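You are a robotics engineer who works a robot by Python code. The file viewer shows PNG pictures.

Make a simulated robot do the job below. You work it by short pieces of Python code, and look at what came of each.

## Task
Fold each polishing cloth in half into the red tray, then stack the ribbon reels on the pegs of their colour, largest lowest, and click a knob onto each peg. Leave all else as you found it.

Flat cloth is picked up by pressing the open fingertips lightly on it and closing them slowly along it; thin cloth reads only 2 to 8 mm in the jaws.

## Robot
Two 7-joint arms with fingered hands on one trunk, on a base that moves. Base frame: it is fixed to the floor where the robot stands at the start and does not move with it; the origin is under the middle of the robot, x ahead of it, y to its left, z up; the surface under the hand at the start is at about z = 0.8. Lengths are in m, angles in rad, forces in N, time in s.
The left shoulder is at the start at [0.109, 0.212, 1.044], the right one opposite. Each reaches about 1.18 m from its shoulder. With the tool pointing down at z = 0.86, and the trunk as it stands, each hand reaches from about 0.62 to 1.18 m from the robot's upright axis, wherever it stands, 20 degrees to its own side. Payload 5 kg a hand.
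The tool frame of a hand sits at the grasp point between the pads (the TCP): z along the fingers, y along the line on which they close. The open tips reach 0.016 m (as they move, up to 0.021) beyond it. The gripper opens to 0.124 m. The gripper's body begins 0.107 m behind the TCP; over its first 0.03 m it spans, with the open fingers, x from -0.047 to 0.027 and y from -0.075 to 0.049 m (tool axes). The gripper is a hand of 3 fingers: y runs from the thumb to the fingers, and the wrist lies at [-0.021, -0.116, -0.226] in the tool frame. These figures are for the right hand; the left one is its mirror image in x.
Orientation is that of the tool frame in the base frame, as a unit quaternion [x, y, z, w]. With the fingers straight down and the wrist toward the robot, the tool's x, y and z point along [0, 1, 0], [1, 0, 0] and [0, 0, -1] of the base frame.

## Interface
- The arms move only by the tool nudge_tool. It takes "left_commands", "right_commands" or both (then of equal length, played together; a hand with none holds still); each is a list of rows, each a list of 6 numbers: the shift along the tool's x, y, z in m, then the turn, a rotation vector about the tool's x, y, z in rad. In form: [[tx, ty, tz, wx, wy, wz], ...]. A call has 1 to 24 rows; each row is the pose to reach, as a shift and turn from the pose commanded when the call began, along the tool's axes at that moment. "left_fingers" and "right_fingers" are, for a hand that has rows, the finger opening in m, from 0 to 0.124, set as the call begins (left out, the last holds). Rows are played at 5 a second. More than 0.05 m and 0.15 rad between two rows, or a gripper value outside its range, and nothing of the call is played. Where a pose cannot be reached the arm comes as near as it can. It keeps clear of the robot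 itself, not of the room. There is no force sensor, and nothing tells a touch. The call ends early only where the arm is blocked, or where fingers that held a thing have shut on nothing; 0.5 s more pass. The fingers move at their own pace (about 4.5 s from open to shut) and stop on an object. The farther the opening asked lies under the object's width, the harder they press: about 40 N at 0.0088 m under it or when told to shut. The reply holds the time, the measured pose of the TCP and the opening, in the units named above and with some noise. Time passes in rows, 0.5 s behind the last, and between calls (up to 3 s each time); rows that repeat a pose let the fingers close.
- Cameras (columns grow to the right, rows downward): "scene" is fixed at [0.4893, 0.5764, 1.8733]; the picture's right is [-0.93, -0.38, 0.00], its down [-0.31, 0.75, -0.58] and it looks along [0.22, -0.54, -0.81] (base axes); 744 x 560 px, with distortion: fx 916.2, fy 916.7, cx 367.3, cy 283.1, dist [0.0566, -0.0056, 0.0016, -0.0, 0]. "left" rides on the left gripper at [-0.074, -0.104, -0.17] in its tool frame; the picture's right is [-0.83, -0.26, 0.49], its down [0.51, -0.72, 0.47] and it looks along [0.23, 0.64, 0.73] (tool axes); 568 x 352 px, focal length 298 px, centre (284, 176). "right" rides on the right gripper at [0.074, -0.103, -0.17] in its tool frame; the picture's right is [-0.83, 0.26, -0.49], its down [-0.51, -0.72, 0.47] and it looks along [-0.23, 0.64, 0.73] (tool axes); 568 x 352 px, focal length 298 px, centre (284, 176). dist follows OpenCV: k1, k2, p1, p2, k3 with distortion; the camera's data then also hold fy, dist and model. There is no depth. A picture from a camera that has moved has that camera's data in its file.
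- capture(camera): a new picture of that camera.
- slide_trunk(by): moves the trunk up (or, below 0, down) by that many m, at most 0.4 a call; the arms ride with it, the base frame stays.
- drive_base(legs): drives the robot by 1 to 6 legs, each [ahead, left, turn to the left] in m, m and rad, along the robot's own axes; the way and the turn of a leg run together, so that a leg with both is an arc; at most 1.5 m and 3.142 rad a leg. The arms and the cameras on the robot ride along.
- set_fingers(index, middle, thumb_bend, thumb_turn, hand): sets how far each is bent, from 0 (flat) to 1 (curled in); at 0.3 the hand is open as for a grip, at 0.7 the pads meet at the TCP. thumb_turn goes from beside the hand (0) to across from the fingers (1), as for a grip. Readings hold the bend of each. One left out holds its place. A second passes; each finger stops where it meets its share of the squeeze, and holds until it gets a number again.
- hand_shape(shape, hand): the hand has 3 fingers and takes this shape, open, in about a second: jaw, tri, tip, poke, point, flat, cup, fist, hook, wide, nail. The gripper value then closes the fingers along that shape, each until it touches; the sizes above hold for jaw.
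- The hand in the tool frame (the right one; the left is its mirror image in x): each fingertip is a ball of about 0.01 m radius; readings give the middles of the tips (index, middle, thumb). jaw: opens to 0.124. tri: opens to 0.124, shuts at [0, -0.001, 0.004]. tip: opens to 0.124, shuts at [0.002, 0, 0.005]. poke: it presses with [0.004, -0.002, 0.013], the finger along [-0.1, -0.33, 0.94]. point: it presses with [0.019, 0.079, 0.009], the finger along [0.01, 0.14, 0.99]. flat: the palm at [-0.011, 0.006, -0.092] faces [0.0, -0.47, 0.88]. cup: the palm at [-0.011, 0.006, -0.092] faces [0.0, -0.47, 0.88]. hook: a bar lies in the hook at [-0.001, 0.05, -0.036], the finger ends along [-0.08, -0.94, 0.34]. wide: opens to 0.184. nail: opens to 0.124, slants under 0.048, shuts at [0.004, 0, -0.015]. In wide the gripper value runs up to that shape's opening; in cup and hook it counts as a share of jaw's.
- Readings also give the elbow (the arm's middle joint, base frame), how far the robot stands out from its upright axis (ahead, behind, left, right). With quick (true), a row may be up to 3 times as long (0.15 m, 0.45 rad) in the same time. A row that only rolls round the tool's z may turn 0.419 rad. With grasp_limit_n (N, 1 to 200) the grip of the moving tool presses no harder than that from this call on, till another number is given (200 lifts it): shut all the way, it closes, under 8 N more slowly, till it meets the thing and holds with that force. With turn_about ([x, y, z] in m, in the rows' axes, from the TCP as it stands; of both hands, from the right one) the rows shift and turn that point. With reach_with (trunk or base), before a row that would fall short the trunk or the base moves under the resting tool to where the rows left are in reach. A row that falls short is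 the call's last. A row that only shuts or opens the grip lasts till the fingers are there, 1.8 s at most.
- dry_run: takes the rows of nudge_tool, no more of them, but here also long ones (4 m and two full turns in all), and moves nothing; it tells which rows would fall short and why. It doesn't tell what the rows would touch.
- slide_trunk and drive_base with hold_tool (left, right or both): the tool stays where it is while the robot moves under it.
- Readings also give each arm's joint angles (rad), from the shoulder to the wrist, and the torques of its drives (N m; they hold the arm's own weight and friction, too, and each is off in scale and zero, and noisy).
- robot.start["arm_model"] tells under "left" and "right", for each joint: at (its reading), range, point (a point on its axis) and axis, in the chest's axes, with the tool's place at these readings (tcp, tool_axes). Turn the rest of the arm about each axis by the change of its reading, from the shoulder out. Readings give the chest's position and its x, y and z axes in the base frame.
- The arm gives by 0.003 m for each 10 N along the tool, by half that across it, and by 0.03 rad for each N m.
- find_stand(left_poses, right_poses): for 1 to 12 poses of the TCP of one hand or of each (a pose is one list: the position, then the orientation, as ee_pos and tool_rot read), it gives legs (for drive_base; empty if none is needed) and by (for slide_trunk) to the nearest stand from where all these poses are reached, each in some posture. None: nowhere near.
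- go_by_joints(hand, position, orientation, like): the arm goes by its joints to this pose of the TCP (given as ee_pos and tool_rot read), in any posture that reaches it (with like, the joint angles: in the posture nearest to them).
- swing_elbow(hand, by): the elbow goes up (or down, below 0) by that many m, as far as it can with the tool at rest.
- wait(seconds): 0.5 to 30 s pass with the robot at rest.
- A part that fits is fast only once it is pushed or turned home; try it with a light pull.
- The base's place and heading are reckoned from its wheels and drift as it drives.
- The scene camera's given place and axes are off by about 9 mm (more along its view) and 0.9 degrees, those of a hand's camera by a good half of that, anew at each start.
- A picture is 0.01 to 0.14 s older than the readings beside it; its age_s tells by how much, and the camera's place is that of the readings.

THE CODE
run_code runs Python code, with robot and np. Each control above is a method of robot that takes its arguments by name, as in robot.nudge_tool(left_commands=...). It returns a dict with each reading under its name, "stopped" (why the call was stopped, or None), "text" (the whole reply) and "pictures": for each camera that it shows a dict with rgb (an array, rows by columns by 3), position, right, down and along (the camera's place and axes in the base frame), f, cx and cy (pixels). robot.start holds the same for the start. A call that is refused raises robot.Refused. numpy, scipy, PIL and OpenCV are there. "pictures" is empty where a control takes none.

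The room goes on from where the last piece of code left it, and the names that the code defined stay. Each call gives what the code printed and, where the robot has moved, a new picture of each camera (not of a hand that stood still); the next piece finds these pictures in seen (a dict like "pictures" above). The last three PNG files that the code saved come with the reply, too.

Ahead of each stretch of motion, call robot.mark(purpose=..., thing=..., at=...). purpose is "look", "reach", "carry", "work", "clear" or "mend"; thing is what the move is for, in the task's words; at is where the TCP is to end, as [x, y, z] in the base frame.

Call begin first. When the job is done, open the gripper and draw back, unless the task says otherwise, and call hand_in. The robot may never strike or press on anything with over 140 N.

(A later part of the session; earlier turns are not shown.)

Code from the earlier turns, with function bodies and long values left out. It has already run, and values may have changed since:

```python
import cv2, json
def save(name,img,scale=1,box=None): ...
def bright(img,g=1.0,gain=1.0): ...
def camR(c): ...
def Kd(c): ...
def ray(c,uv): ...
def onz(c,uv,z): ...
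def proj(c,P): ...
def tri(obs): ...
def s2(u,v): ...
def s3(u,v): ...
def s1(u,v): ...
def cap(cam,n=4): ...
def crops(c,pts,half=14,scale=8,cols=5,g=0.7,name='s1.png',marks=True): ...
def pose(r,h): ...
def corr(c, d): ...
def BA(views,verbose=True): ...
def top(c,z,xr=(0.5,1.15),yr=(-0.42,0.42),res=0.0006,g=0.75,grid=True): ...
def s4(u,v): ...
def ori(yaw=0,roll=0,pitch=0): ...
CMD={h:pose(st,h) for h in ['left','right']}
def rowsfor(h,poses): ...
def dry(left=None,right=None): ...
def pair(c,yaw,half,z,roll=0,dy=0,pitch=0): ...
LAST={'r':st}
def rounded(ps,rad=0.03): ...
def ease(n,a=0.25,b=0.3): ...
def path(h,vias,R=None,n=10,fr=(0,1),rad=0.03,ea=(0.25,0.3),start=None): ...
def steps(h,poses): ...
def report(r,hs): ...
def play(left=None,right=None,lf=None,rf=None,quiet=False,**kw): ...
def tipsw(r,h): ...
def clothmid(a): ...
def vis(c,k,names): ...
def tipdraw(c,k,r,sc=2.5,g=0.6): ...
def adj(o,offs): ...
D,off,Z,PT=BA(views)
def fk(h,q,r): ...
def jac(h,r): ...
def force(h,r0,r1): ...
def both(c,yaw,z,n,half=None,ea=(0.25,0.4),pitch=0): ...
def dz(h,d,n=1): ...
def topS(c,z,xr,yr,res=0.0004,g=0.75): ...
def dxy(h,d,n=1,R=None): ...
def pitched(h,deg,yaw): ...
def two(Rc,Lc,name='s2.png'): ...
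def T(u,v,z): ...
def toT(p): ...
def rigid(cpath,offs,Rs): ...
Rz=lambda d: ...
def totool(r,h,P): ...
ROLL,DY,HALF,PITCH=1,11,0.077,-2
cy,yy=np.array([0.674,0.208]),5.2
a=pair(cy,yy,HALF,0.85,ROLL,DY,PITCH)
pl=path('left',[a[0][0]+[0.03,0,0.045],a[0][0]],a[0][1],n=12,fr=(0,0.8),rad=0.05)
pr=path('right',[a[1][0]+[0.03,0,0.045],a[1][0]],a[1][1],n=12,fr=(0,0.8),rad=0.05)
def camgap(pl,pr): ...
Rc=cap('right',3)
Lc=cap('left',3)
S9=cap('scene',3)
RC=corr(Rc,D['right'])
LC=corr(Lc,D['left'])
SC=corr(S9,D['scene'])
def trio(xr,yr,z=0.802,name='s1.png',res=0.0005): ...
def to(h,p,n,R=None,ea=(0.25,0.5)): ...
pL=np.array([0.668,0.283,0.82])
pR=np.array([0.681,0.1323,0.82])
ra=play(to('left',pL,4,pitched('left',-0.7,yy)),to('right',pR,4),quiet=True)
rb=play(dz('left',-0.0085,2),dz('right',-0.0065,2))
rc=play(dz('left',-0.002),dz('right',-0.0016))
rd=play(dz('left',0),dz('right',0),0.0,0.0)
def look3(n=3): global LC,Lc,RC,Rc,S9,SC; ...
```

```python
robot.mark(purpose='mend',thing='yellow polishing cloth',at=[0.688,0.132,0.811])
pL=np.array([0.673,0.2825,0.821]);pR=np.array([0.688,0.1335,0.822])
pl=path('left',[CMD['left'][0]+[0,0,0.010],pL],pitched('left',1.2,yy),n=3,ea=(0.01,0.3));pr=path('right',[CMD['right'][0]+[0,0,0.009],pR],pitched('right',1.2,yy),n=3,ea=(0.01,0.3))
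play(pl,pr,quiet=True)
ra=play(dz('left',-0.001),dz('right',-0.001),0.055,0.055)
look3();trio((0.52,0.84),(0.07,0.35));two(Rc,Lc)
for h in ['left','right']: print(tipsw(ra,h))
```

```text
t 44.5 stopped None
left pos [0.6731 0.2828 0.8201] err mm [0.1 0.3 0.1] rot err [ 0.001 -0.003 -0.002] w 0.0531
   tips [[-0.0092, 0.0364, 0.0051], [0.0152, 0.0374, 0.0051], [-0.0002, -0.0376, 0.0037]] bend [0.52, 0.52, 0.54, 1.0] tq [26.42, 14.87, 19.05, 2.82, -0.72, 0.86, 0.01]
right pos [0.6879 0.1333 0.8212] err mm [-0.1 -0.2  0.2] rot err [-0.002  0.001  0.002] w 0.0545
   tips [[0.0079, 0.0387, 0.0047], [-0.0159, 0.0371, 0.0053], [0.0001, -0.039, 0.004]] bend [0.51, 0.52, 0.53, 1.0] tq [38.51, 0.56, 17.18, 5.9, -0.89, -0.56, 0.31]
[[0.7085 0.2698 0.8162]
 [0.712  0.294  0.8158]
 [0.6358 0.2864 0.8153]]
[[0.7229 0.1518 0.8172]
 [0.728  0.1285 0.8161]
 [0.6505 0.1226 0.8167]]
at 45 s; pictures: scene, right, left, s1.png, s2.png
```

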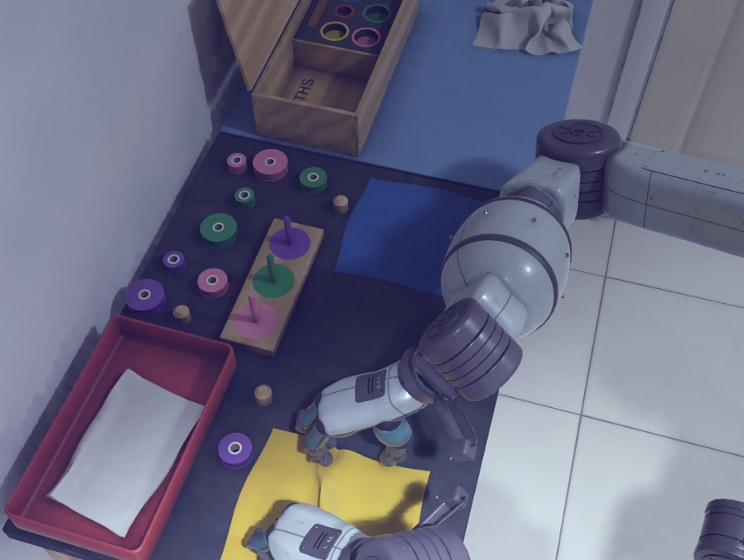

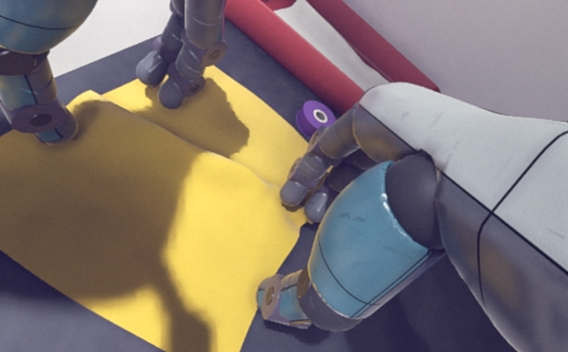

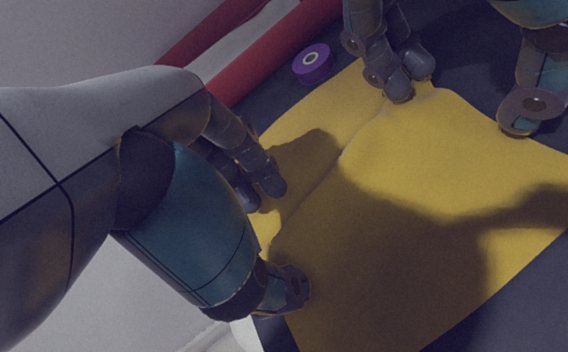

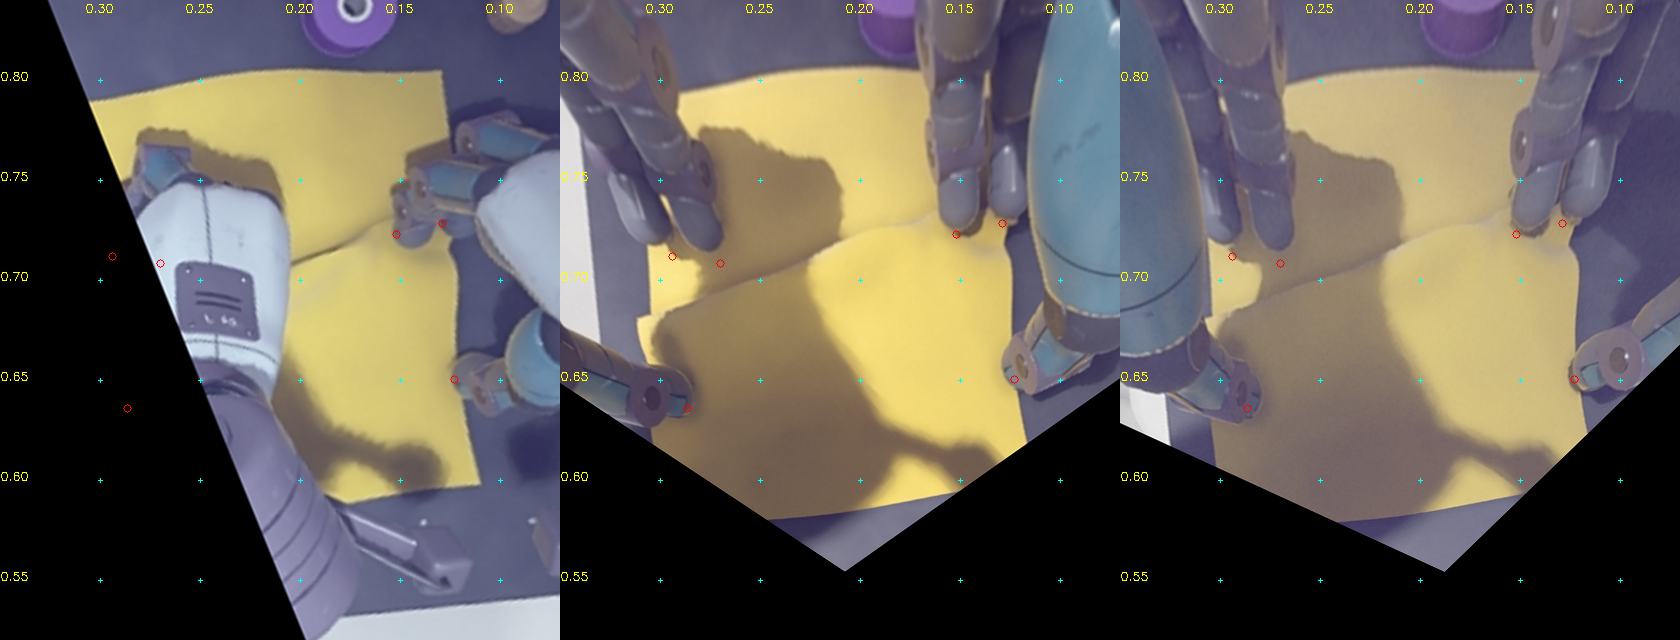

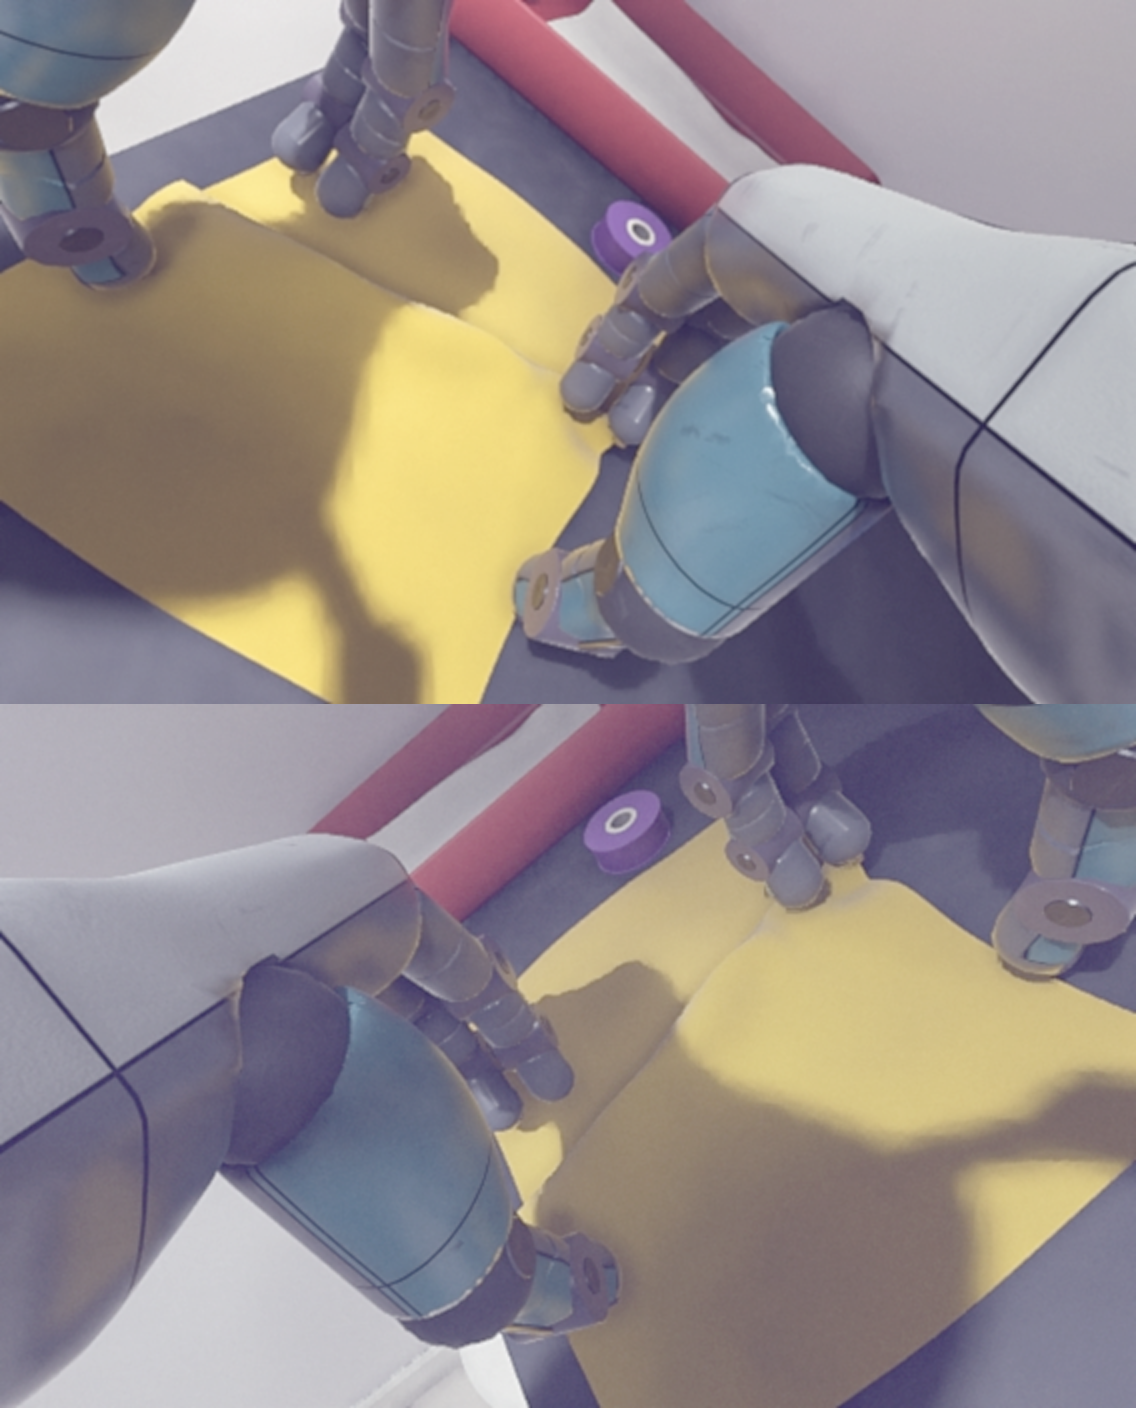

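```python
RlP=ori(yy-11,-1,-6);RrP=ori(yy+11,1,-6)
sL=np.array([0.689,0.286,0.814]);sR=np.array([0.716,0.145,0.8147])
pl=path('left',[CMD['left'][0]+[0.002,0,0.012],sL+[0,0,0.018],sL],RlP,n=7,fr=(0,0.6),rad=0.008)
pr=path('right',[CMD['right'][0]+[0.002,0,0.014],sR+[0,0,0.02],sR],RrP,n=7,fr=(0,0.6),rad=0.008)
rb=play(pl,pr,0.045,0.045)
for h in ['left','right']: print(h,force(h,ra,rb),tipsw(rb,h))
eL=np.array([0.673,0.2845,0.814]);eR=np.array([0.688,0.138,0.8147])
rc=play(to('left',eL,6),to('right',eR,6))
look3();trio((0.52,0.84),(0.07,0.35));two(Rc,Lc)
for h in ['left','right']: print(h,force(h,ra,rc),tipsw(rc,h))
```

```text
t 46.6 stopped None
left pos [0.6885 0.2858 0.8149] err mm [-0.5 -0.2  0.9] rot err [ 0.002 -0.002 -0.003] w 0.0465
   tips [[-0.0085, 0.0317, 0.0044], [0.0153, 0.0311, 0.0052], [-0.0001, -0.0329, 0.0035]] bend [0.56, 0.55, 0.54, 1.0] tq [25.67, 16.46, 18.37, 3.42, -0.65, 0.65, -0.07]
right pos [0.7161 0.1449 0.817 ] err mm [ 0.1 -0.1  2.3] rot err [0.003 0.004 0.003] w 0.0436
   tips [[0.0091, 0.032, 0.0054], [-0.0162, 0.0326, 0.0052], [0.0002, -0.0331, 0.0039]] bend [0.55, 0.55, 0.57, 1.0] tq [37.42, 0.13, 15.98, 5.47, -0.7, -0.46, 0.23]
left [ 1.8066 -1.1222  0.0899] [[0.7194 0.274  0.814 ]
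 [0.7214 0.2977 0.8128]
 [0.6563 0.289  0.8079]]
right [-0.2042 -0.5587  2.0898] [[0.7446 0.1628 0.8151]
 [0.7523 0.1387 0.8148]
 [0.6848 0.1361 0.8098]]
t 48.3 stopped None
left pos [0.6738 0.284  0.8149] err mm [ 0.8 -0.5  0.9] rot err [ 0.    -0.001 -0.003] w 0.0472
   tips [[-0.0085, 0.0317, 0.0044], [0.0153, 0.0311, 0.0052], [-0.0006, -0.0337, 0.0034]] bend [0.56, 0.55, 0.54, 1.0] tq [22.72, 16.41, 17.21, 2.76, -0.44, 0.64, -0.17]
right pos [0.6891 0.1384 0.8166] err mm [1.1 0.4 1.9] rot err [0.003 0.001 0.004] w 0.0449
   tips [[0.0091, 0.032, 0.0054], [-0.0162, 0.0326, 0.0052], [0.0014, -0.0319, 0.003]] bend [0.55, 0.55, 0.56, 1.0] tq [34.75, -0.17, 14.17, 7.2, 0.34, 0.02, 0.18]
left [ 0.3562 -0.667   4.2412] [[0.7047 0.2722 0.814 ]
 [0.7067 0.2959 0.8127]
 [0.6408 0.2867 0.808 ]]
right [4.0284 0.8036 4.3167] [[0.7176 0.1563 0.8148]
 [0.7253 0.1322 0.8145]
 [0.6585 0.131  0.8103]]
at 48 s; pictures: scene, right, left, s1.png, s2.png
```

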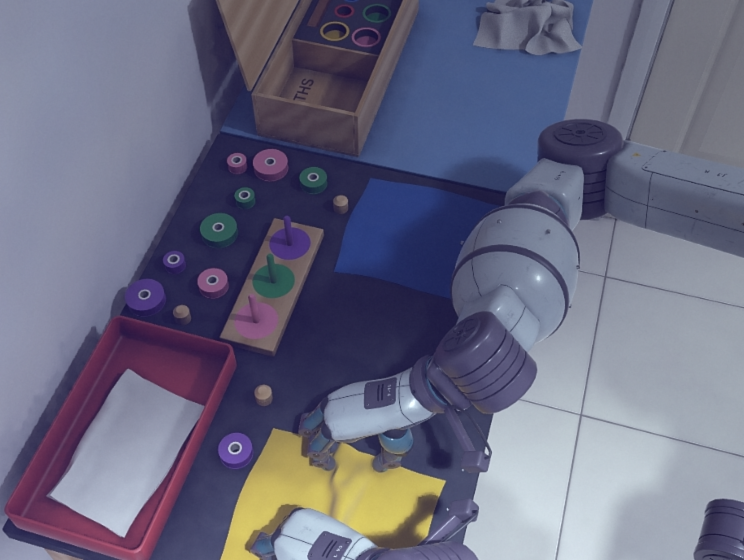

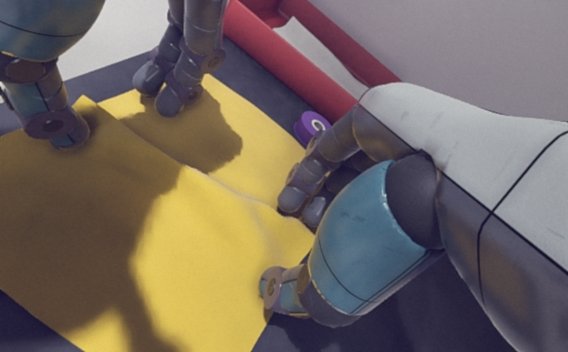

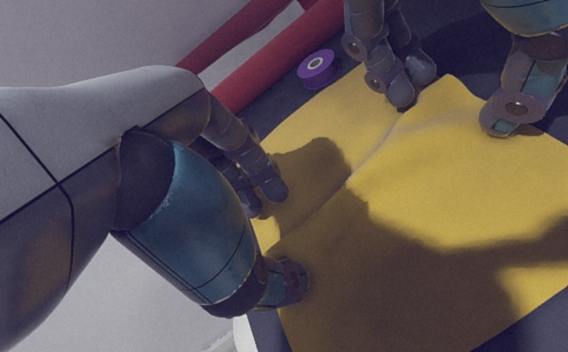

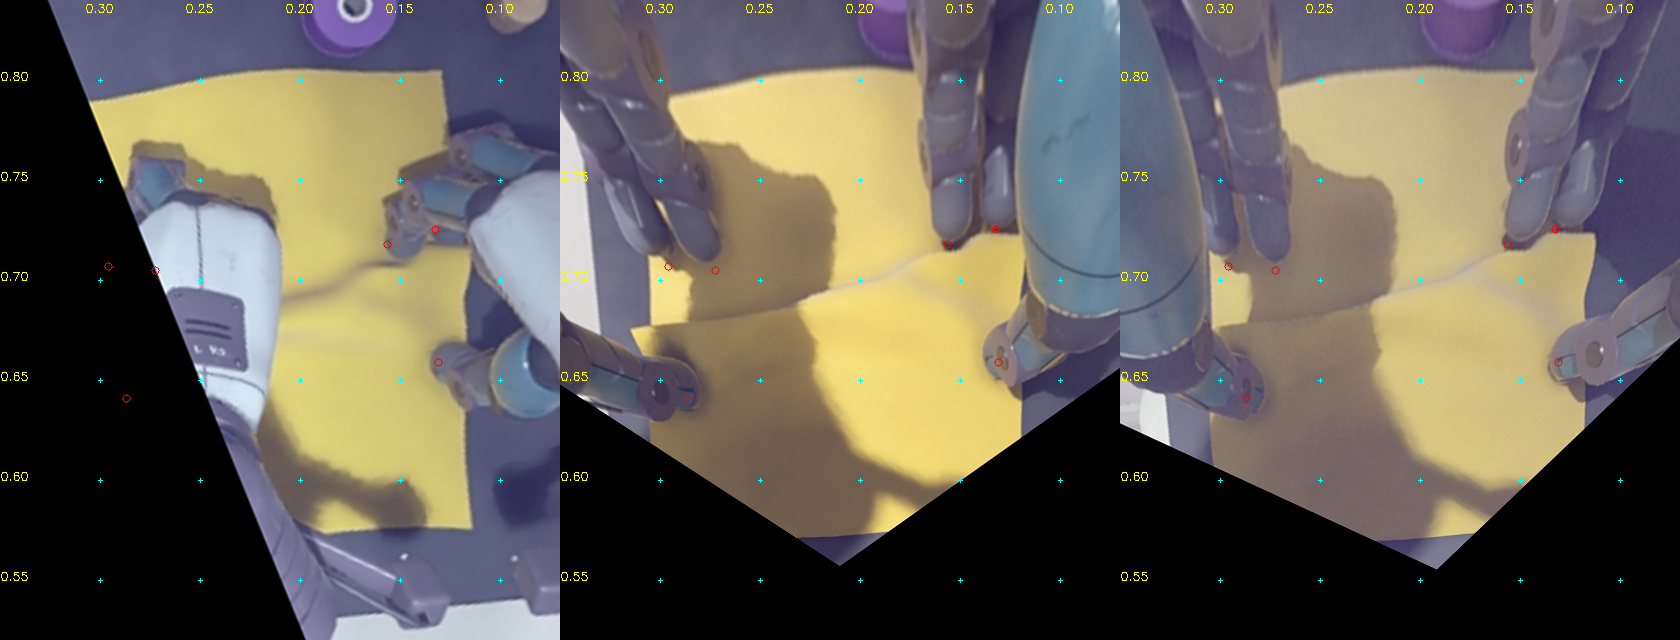

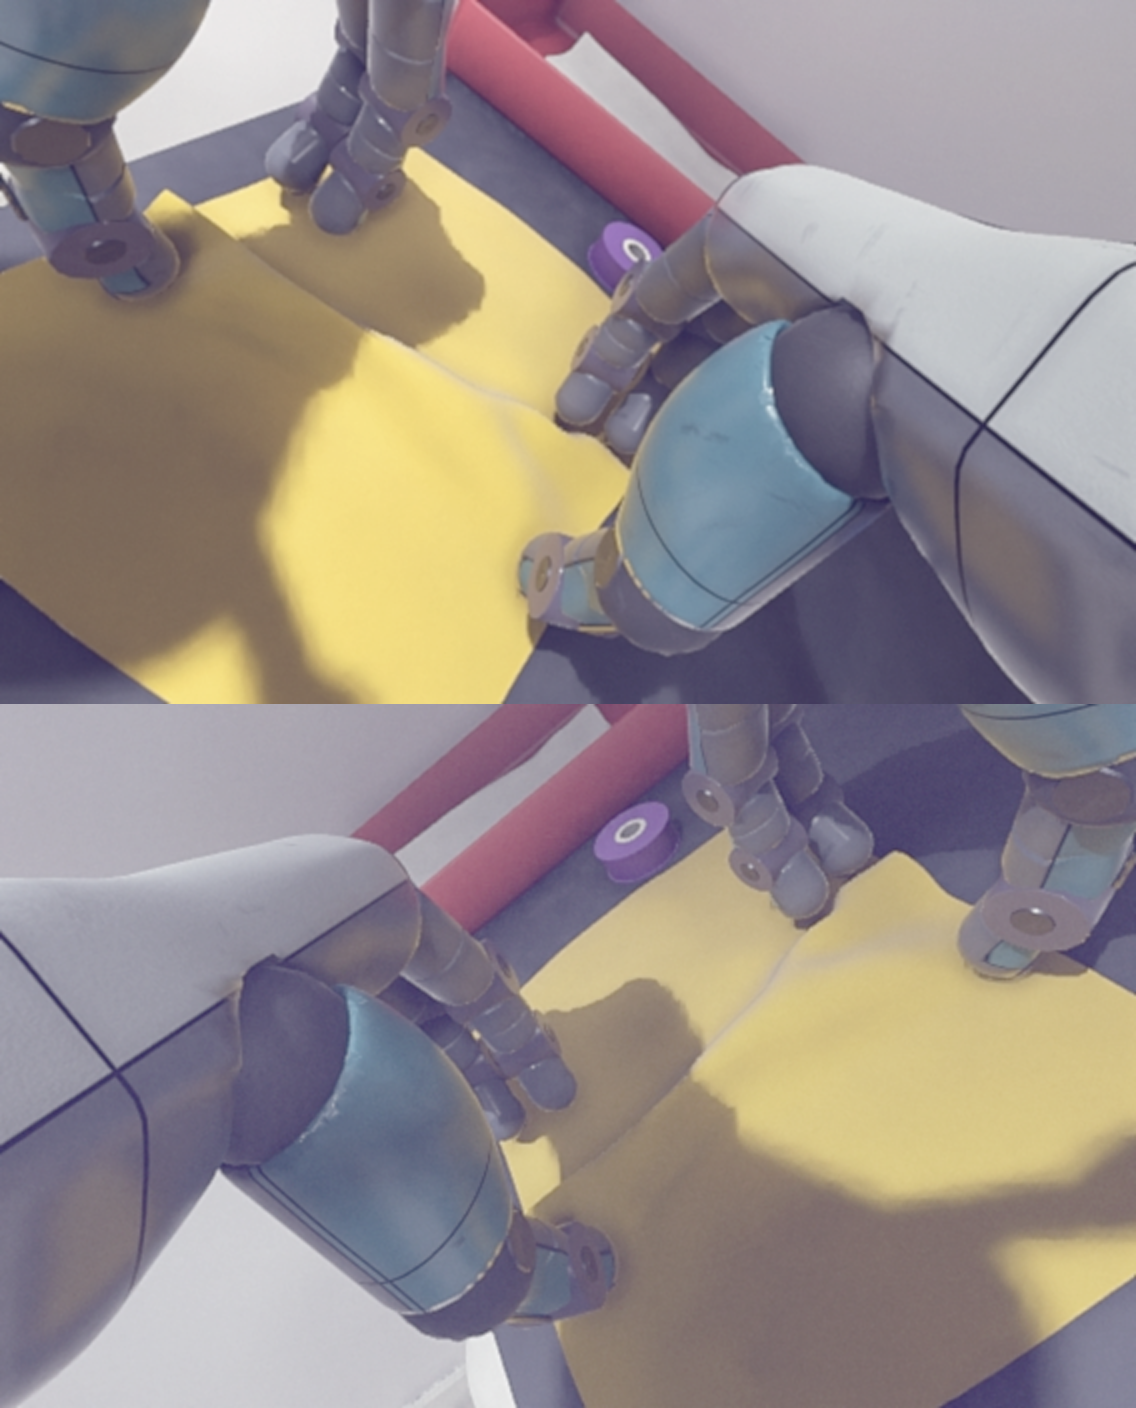

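```python
robot.mark(purpose='work',thing='yellow polishing cloth',at=[0.688,0.138,0.811])
rd=play(to('left',[0.6735,0.2845,0.8098],2,ori(yy-11,-1,-1.2)),to('right',[0.689,0.138,0.8112],2,ori(yy+11,1,-0.8)))
for h in ['left','right']: print(h,force(h,ra,rd),tipsw(rd,h))
re=play(dz('left',0),dz('right',0),0.0,0.0)
look3();trio((0.52,0.84),(0.07,0.35));two(Rc,Lc)
for h in ['left','right']: print(h,force(h,ra,re),tipsw(re,h))
```

```text
t 49.2 stopped None
left pos [0.6739 0.2838 0.8119] err mm [ 0.4 -0.7  2.1] rot err [ 0.     0.004 -0.002] w 0.0465
   tips [[-0.0085, 0.0317, 0.0044], [0.0153, 0.0311, 0.0052], [0.0005, -0.0344, 0.004]] bend [0.56, 0.55, 0.55, 1.0] tq [22.81, 16.24, 16.02, 2.79, -0.06, 0.2, -0.13]
right pos [0.69   0.1389 0.8138] err mm [1.  0.9 2.6] rot err [-0.003  0.003  0.001] w 0.0449
   tips [[0.0091, 0.032, 0.0054], [-0.0162, 0.0326, 0.0052], [-0.0002, -0.0326, 0.0046]] bend [0.55, 0.55, 0.56, 1.0] tq [35.33, 0.58, 13.71, 7.91, 0.3, 0.16, 0.17]
left [ 2.099  -0.9121  5.0151] [[0.7046 0.272  0.8082]
 [0.7065 0.2957 0.8069]
 [0.6398 0.2878 0.8073]]
right [4.6768 1.798  3.7313] [[0.7182 0.1567 0.8089]
 [0.7259 0.1326 0.8087]
 [0.6588 0.1297 0.8088]]
t 52.1 stopped None
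left pos [0.6728 0.2836 0.812 ] err mm [-0.7 -0.9  2.2] rot err [ 0.002  0.003 -0.002] w 0.0
   tips [[-0.0093, 0.0042, 0.0047], [0.0165, 0.0002, 0.0041], [-0.0012, -0.0108, 0.0039]] bend [0.7, 0.72, 0.7, 1.0] tq [24.18, 15.0, 16.9, 2.6, -0.66, 0.7, 0.0]
right pos [0.6883 0.138  0.8127] err mm [-0.7  0.   1.5] rot err [-0.003 -0.002  0.001] w 0.0
   tips [[0.0077, -0.0012, 0.0036], [-0.0149, -0.0036, 0.0013], [-0.0007, -0.0105, 0.0005]] bend [0.71, 0.73, 0.66, 1.0] tq [38.24, 1.89, 16.56, 5.43, -0.88, -0.37, 0.25]
left [-0.9687  0.107   4.1475] [[0.6761 0.2738 0.8075]
 [0.6748 0.2999 0.8076]
 [0.662  0.2834 0.8079]]
right [-0.5738  0.9787  1.0427] [[0.685  0.1451 0.8092]
 [0.689  0.1227 0.8111]
 [0.6784 0.1344 0.812 ]]
at 52 s; pictures: scene, right, left, s1.png, s2.png
```

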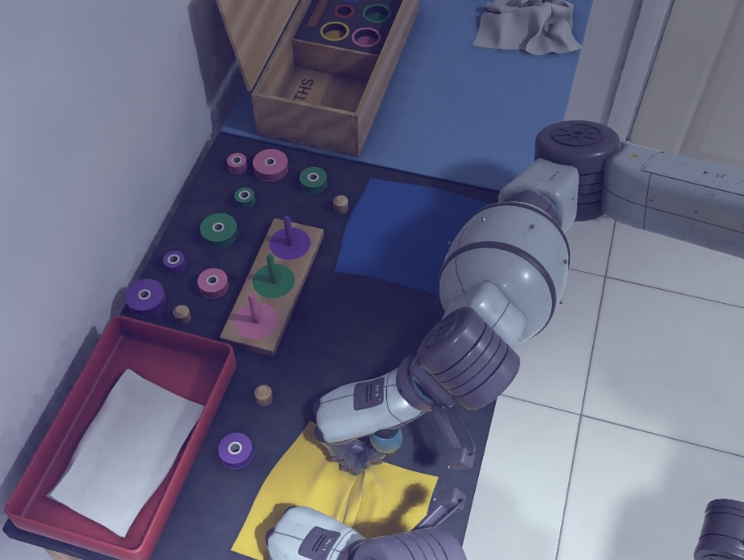

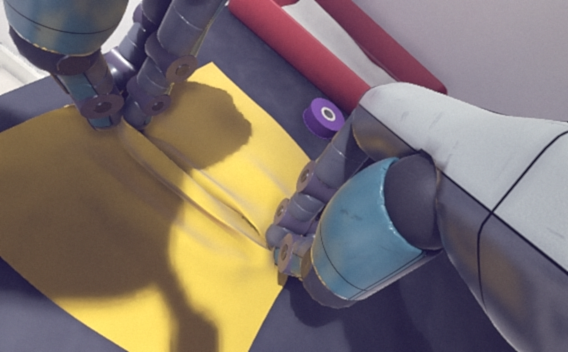

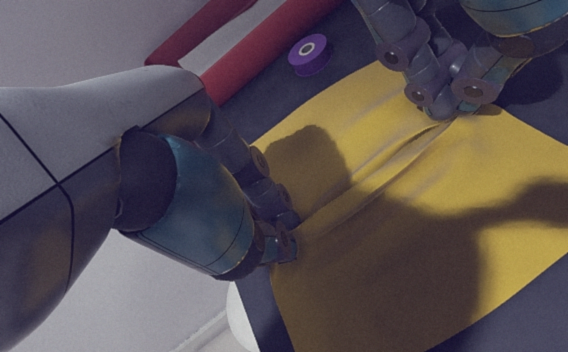

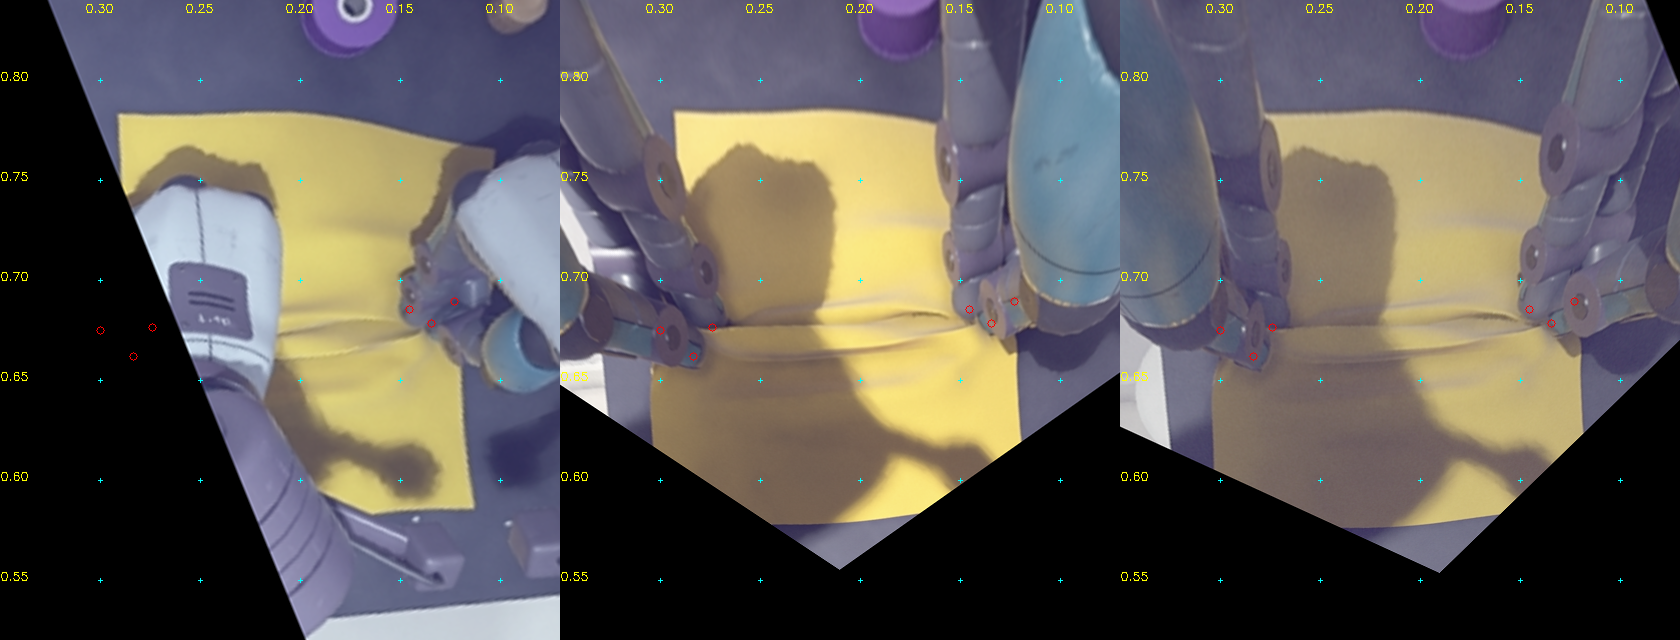

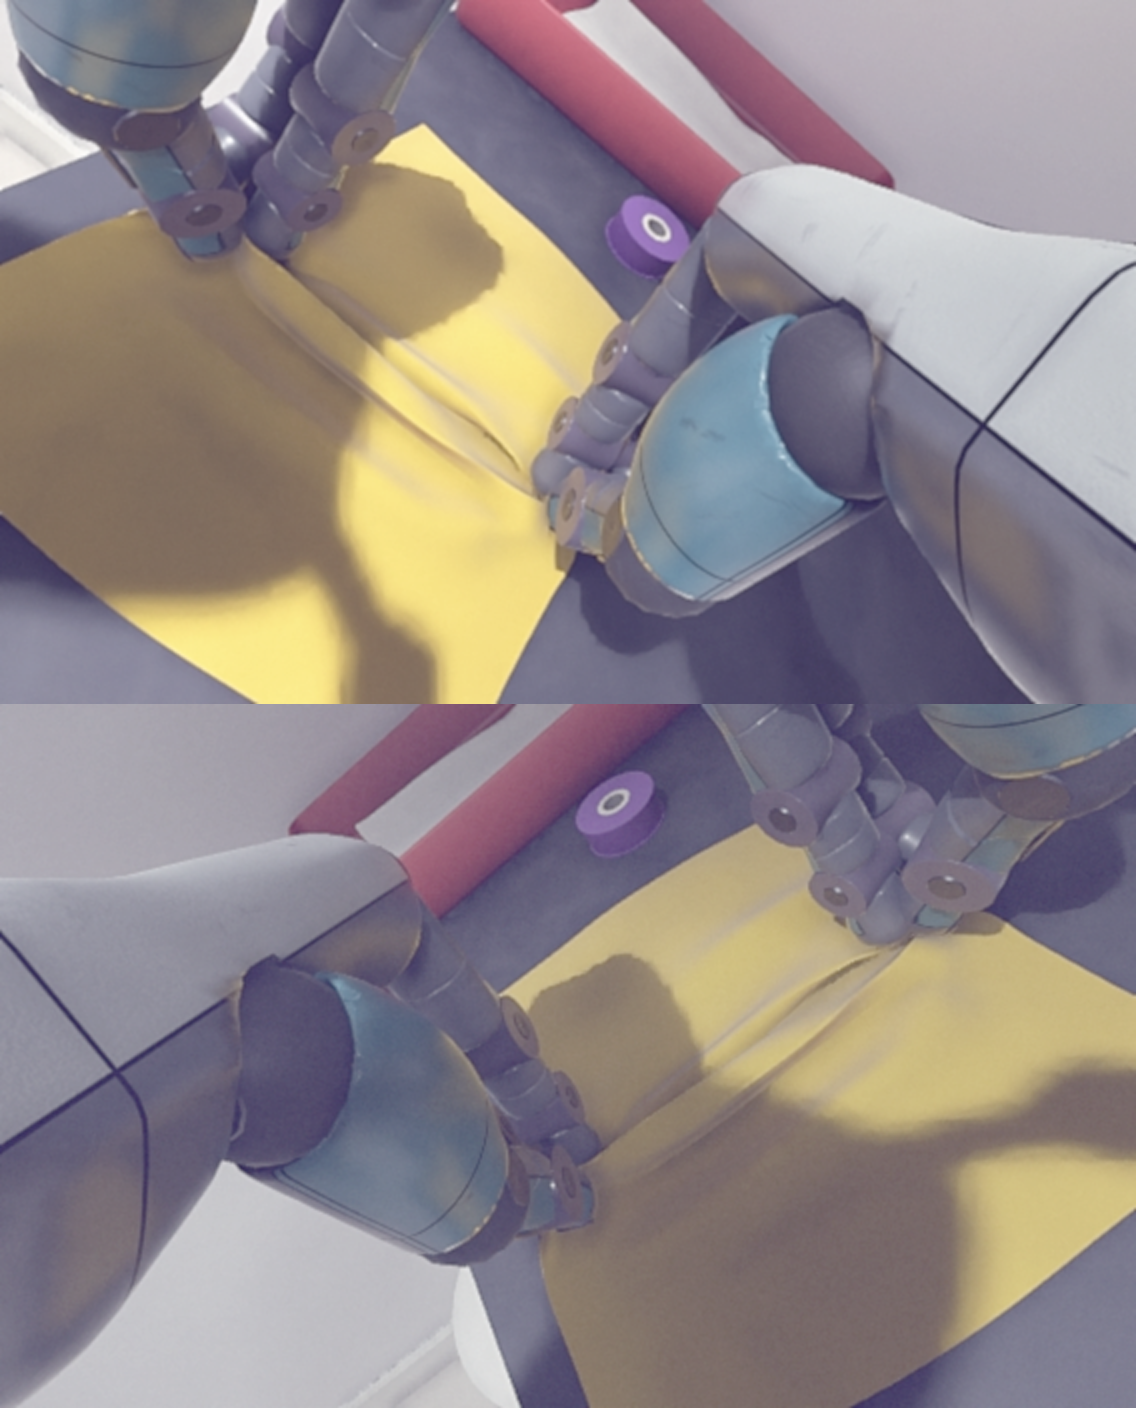

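```python
robot.mark(purpose='mend',thing='yellow polishing cloth',at=[0.674,0.275,0.81])
rf=play(dz('left',0.0065),None,0.033)
rg=play(path('left',[[0.674,0.276,0.818],[0.674,0.275,0.8102]],ori(yy-11,-5,-0.5),n=4,fr=(0,0.6),rad=0.004))
look3();trio((0.52,0.84),(0.07,0.35));two(Rc,Lc)
print(force('left',ra,rg),tipsw(rg,'left'),camgap([CMD['left']],[CMD['right']]))
```

```text
t 52.9 stopped None
left pos [0.6736 0.2837 0.8159] err mm [ 0.1 -0.8 -0.4] rot err [ 0.002  0.003 -0.002] w 0.0185
   tips [[-0.0093, 0.0208, 0.0056], [0.0156, 0.0219, 0.005], [0.0004, -0.0209, 0.0029]] bend [0.62, 0.62, 0.63, 1.0] tq [25.9, 15.95, 19.19, 3.1, -0.81, 0.97, -0.06]
t 53.9 stopped None
left pos [0.674  0.2752 0.8119] err mm [0.  0.2 1.7] rot err [-0.    -0.001  0.   ] w 0.0337
   tips [[-0.0092, 0.0263, 0.0057], [0.0145, 0.0269, 0.0059], [-0.0002, -0.0273, 0.0039]] bend [0.59, 0.59, 0.59, 1.0] tq [24.05, 14.72, 17.79, 3.83, -0.24, 0.93, 0.08]
[0.9374 1.3575 2.4948] [[0.6993 0.263  0.8073]
 [0.7022 0.2864 0.805 ]
 [0.6468 0.2774 0.8078]] 0.04890491485267682
at 54 s; pictures: scene, left, s1.png, s2.png
```

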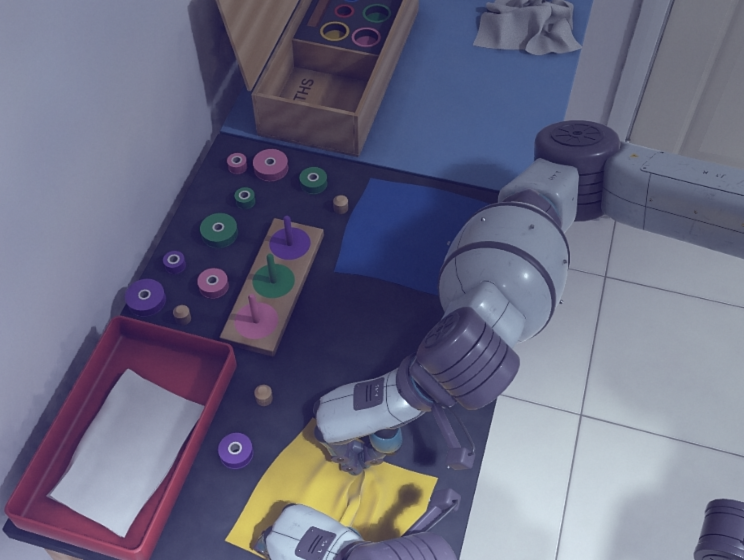

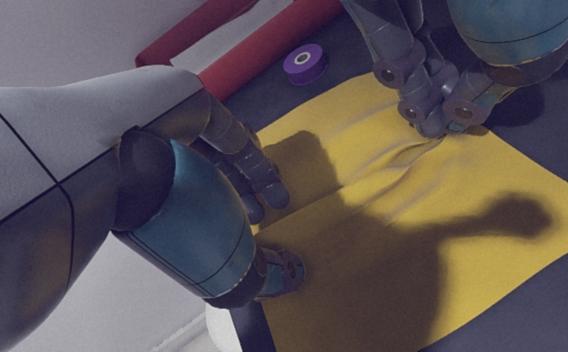

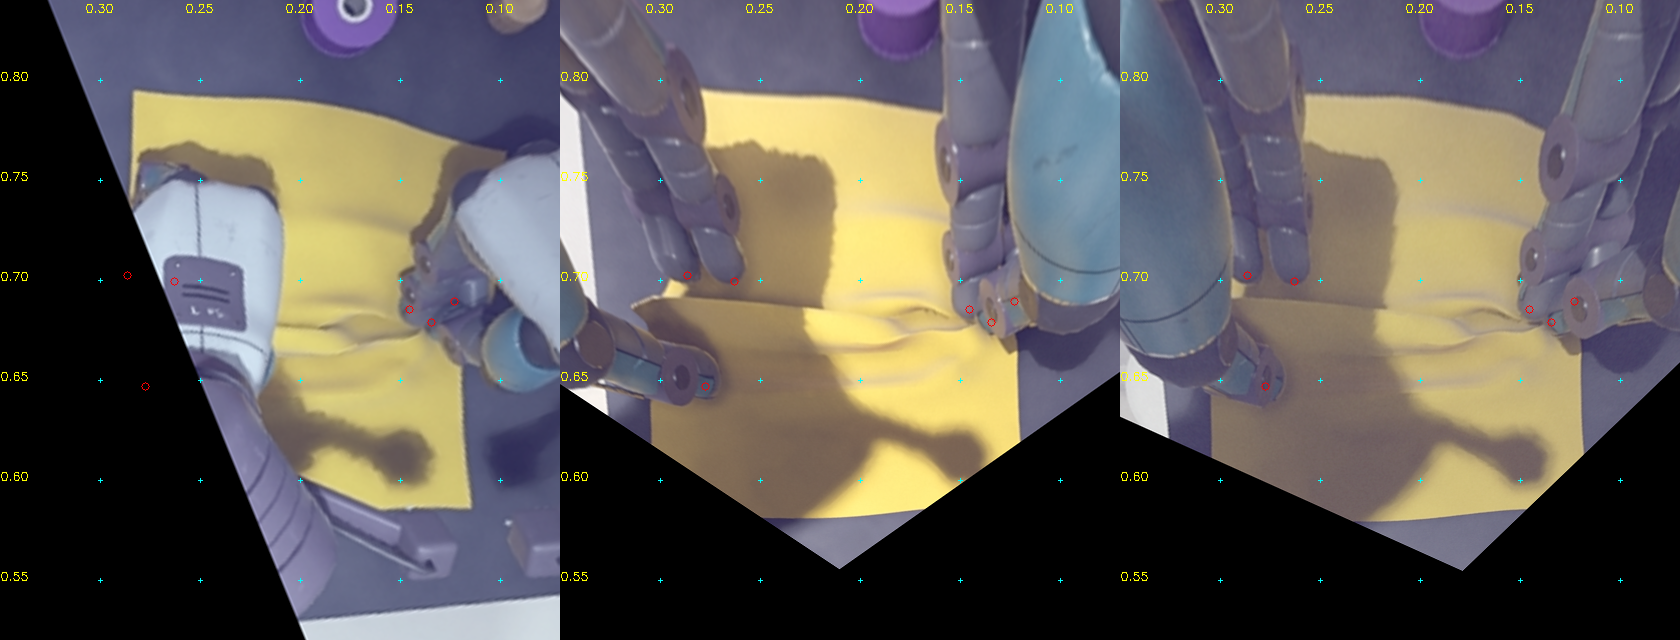

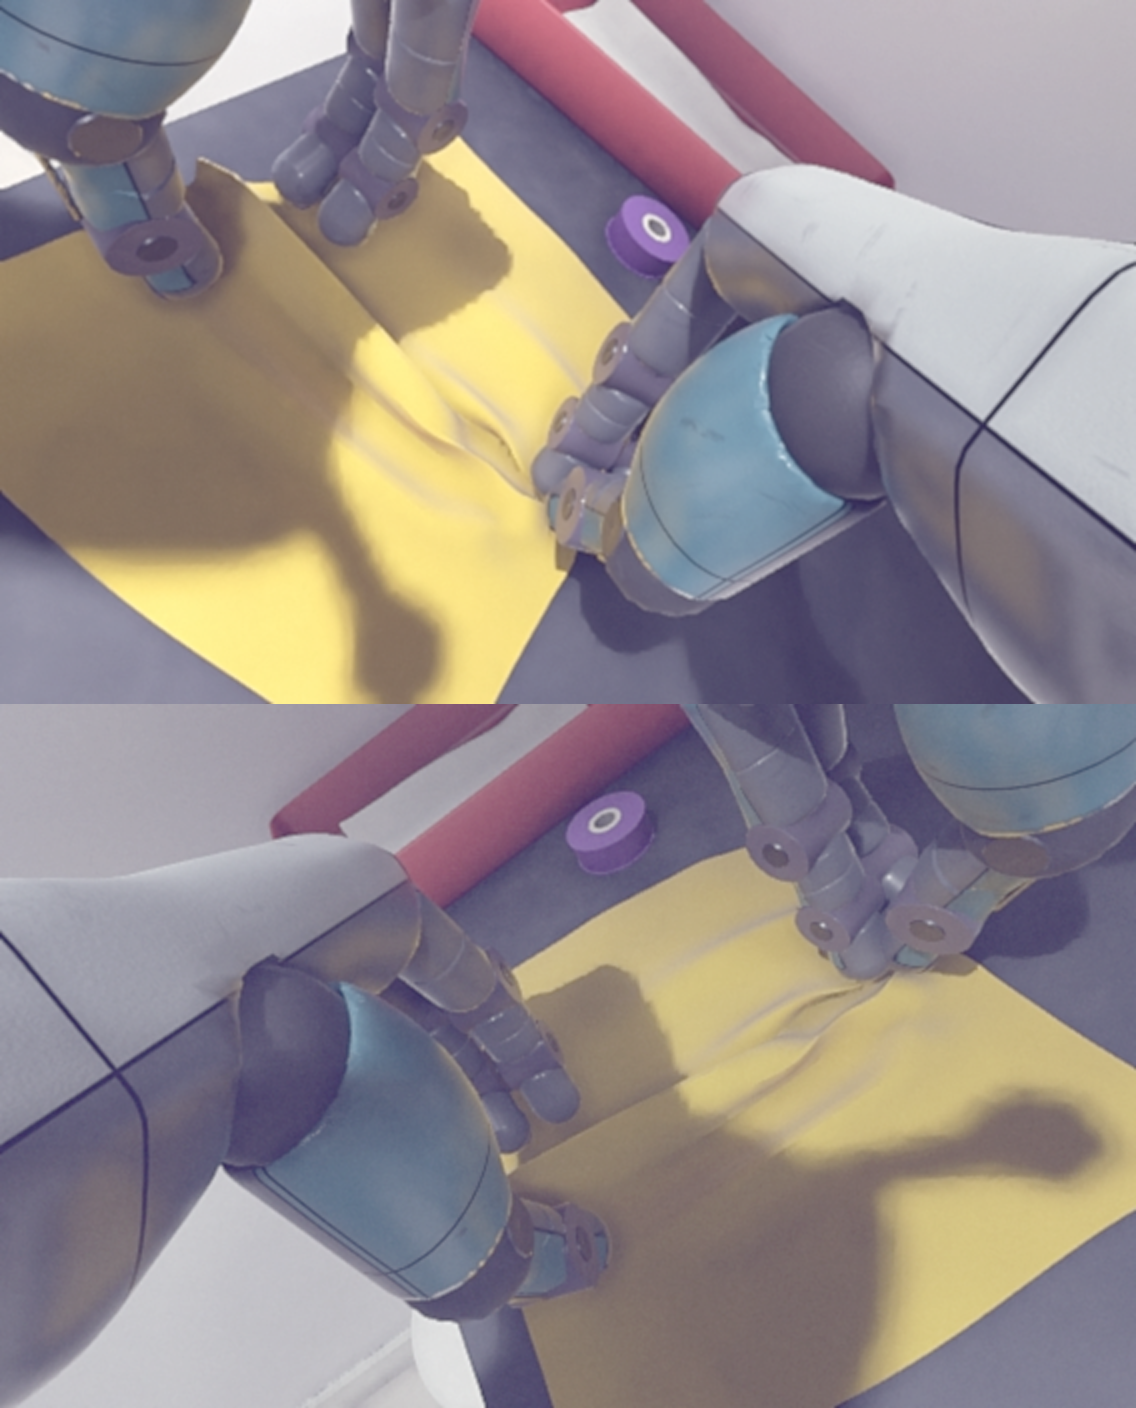

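```python
p=CMD['left'][0]
rg=play(path('left',[p+[0,0,0.008],[0.684,0.268,0.818],[0.684,0.268,0.8102]],ori(yy-14,-4,-0.5),n=5,fr=(0.1,0.7),rad=0.004))
print(force('left',ra,rg),tipsw(rg,'left'),camgap([CMD['left']],[CMD['right']]))
rh=play(path('left',[[0.677,0.2695,0.8102]],None,n=8,ea=(0.1,0.1)),None,0.0)
look3();trio((0.52,0.84),(0.07,0.35));two(Rc,Lc)
print(force('left',ra,rh),tipsw(rh,'left'))
```

```text
t 55.3 stopped None
left pos [0.6837 0.2677 0.8119] err mm [-0.3 -0.3  1.7] rot err [ 0.004 -0.001  0.003] w 0.0337
   tips [[-0.0092, 0.0263, 0.0057], [0.0158, 0.0263, 0.005], [-0.0002, -0.0273, 0.0039]] bend [0.59, 0.59, 0.6, 1.0] tq [25.32, 14.26, 17.49, 3.28, -0.3, 0.74, -0.02]
[0.8173 0.9972 2.0297] [[0.7083 0.2543 0.8071]
 [0.7121 0.279  0.8061]
 [0.6567 0.2713 0.8078]] 0.04489509795403318
t 59.1 stopped None
left pos [0.6783 0.2691 0.8118] err mm [ 1.3 -0.4  1.6] rot err [ 0.002 -0.002  0.005] w 0.0
   tips [[-0.0098, 0.0026, 0.005], [0.0155, 0.0019, 0.002], [-0.0007, -0.0131, 0.0011]] bend [0.7, 0.72, 0.67, 1.0] tq [24.42, 16.08, 16.82, 2.52, -0.1, 0.34, -0.09]
[ 2.1746 -0.7871  2.9151] [[0.6794 0.2587 0.8075]
 [0.6825 0.284  0.8088]
 [0.6652 0.2703 0.8106]]
at 59 s; pictures: scene, left, s1.png, s2.png
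```

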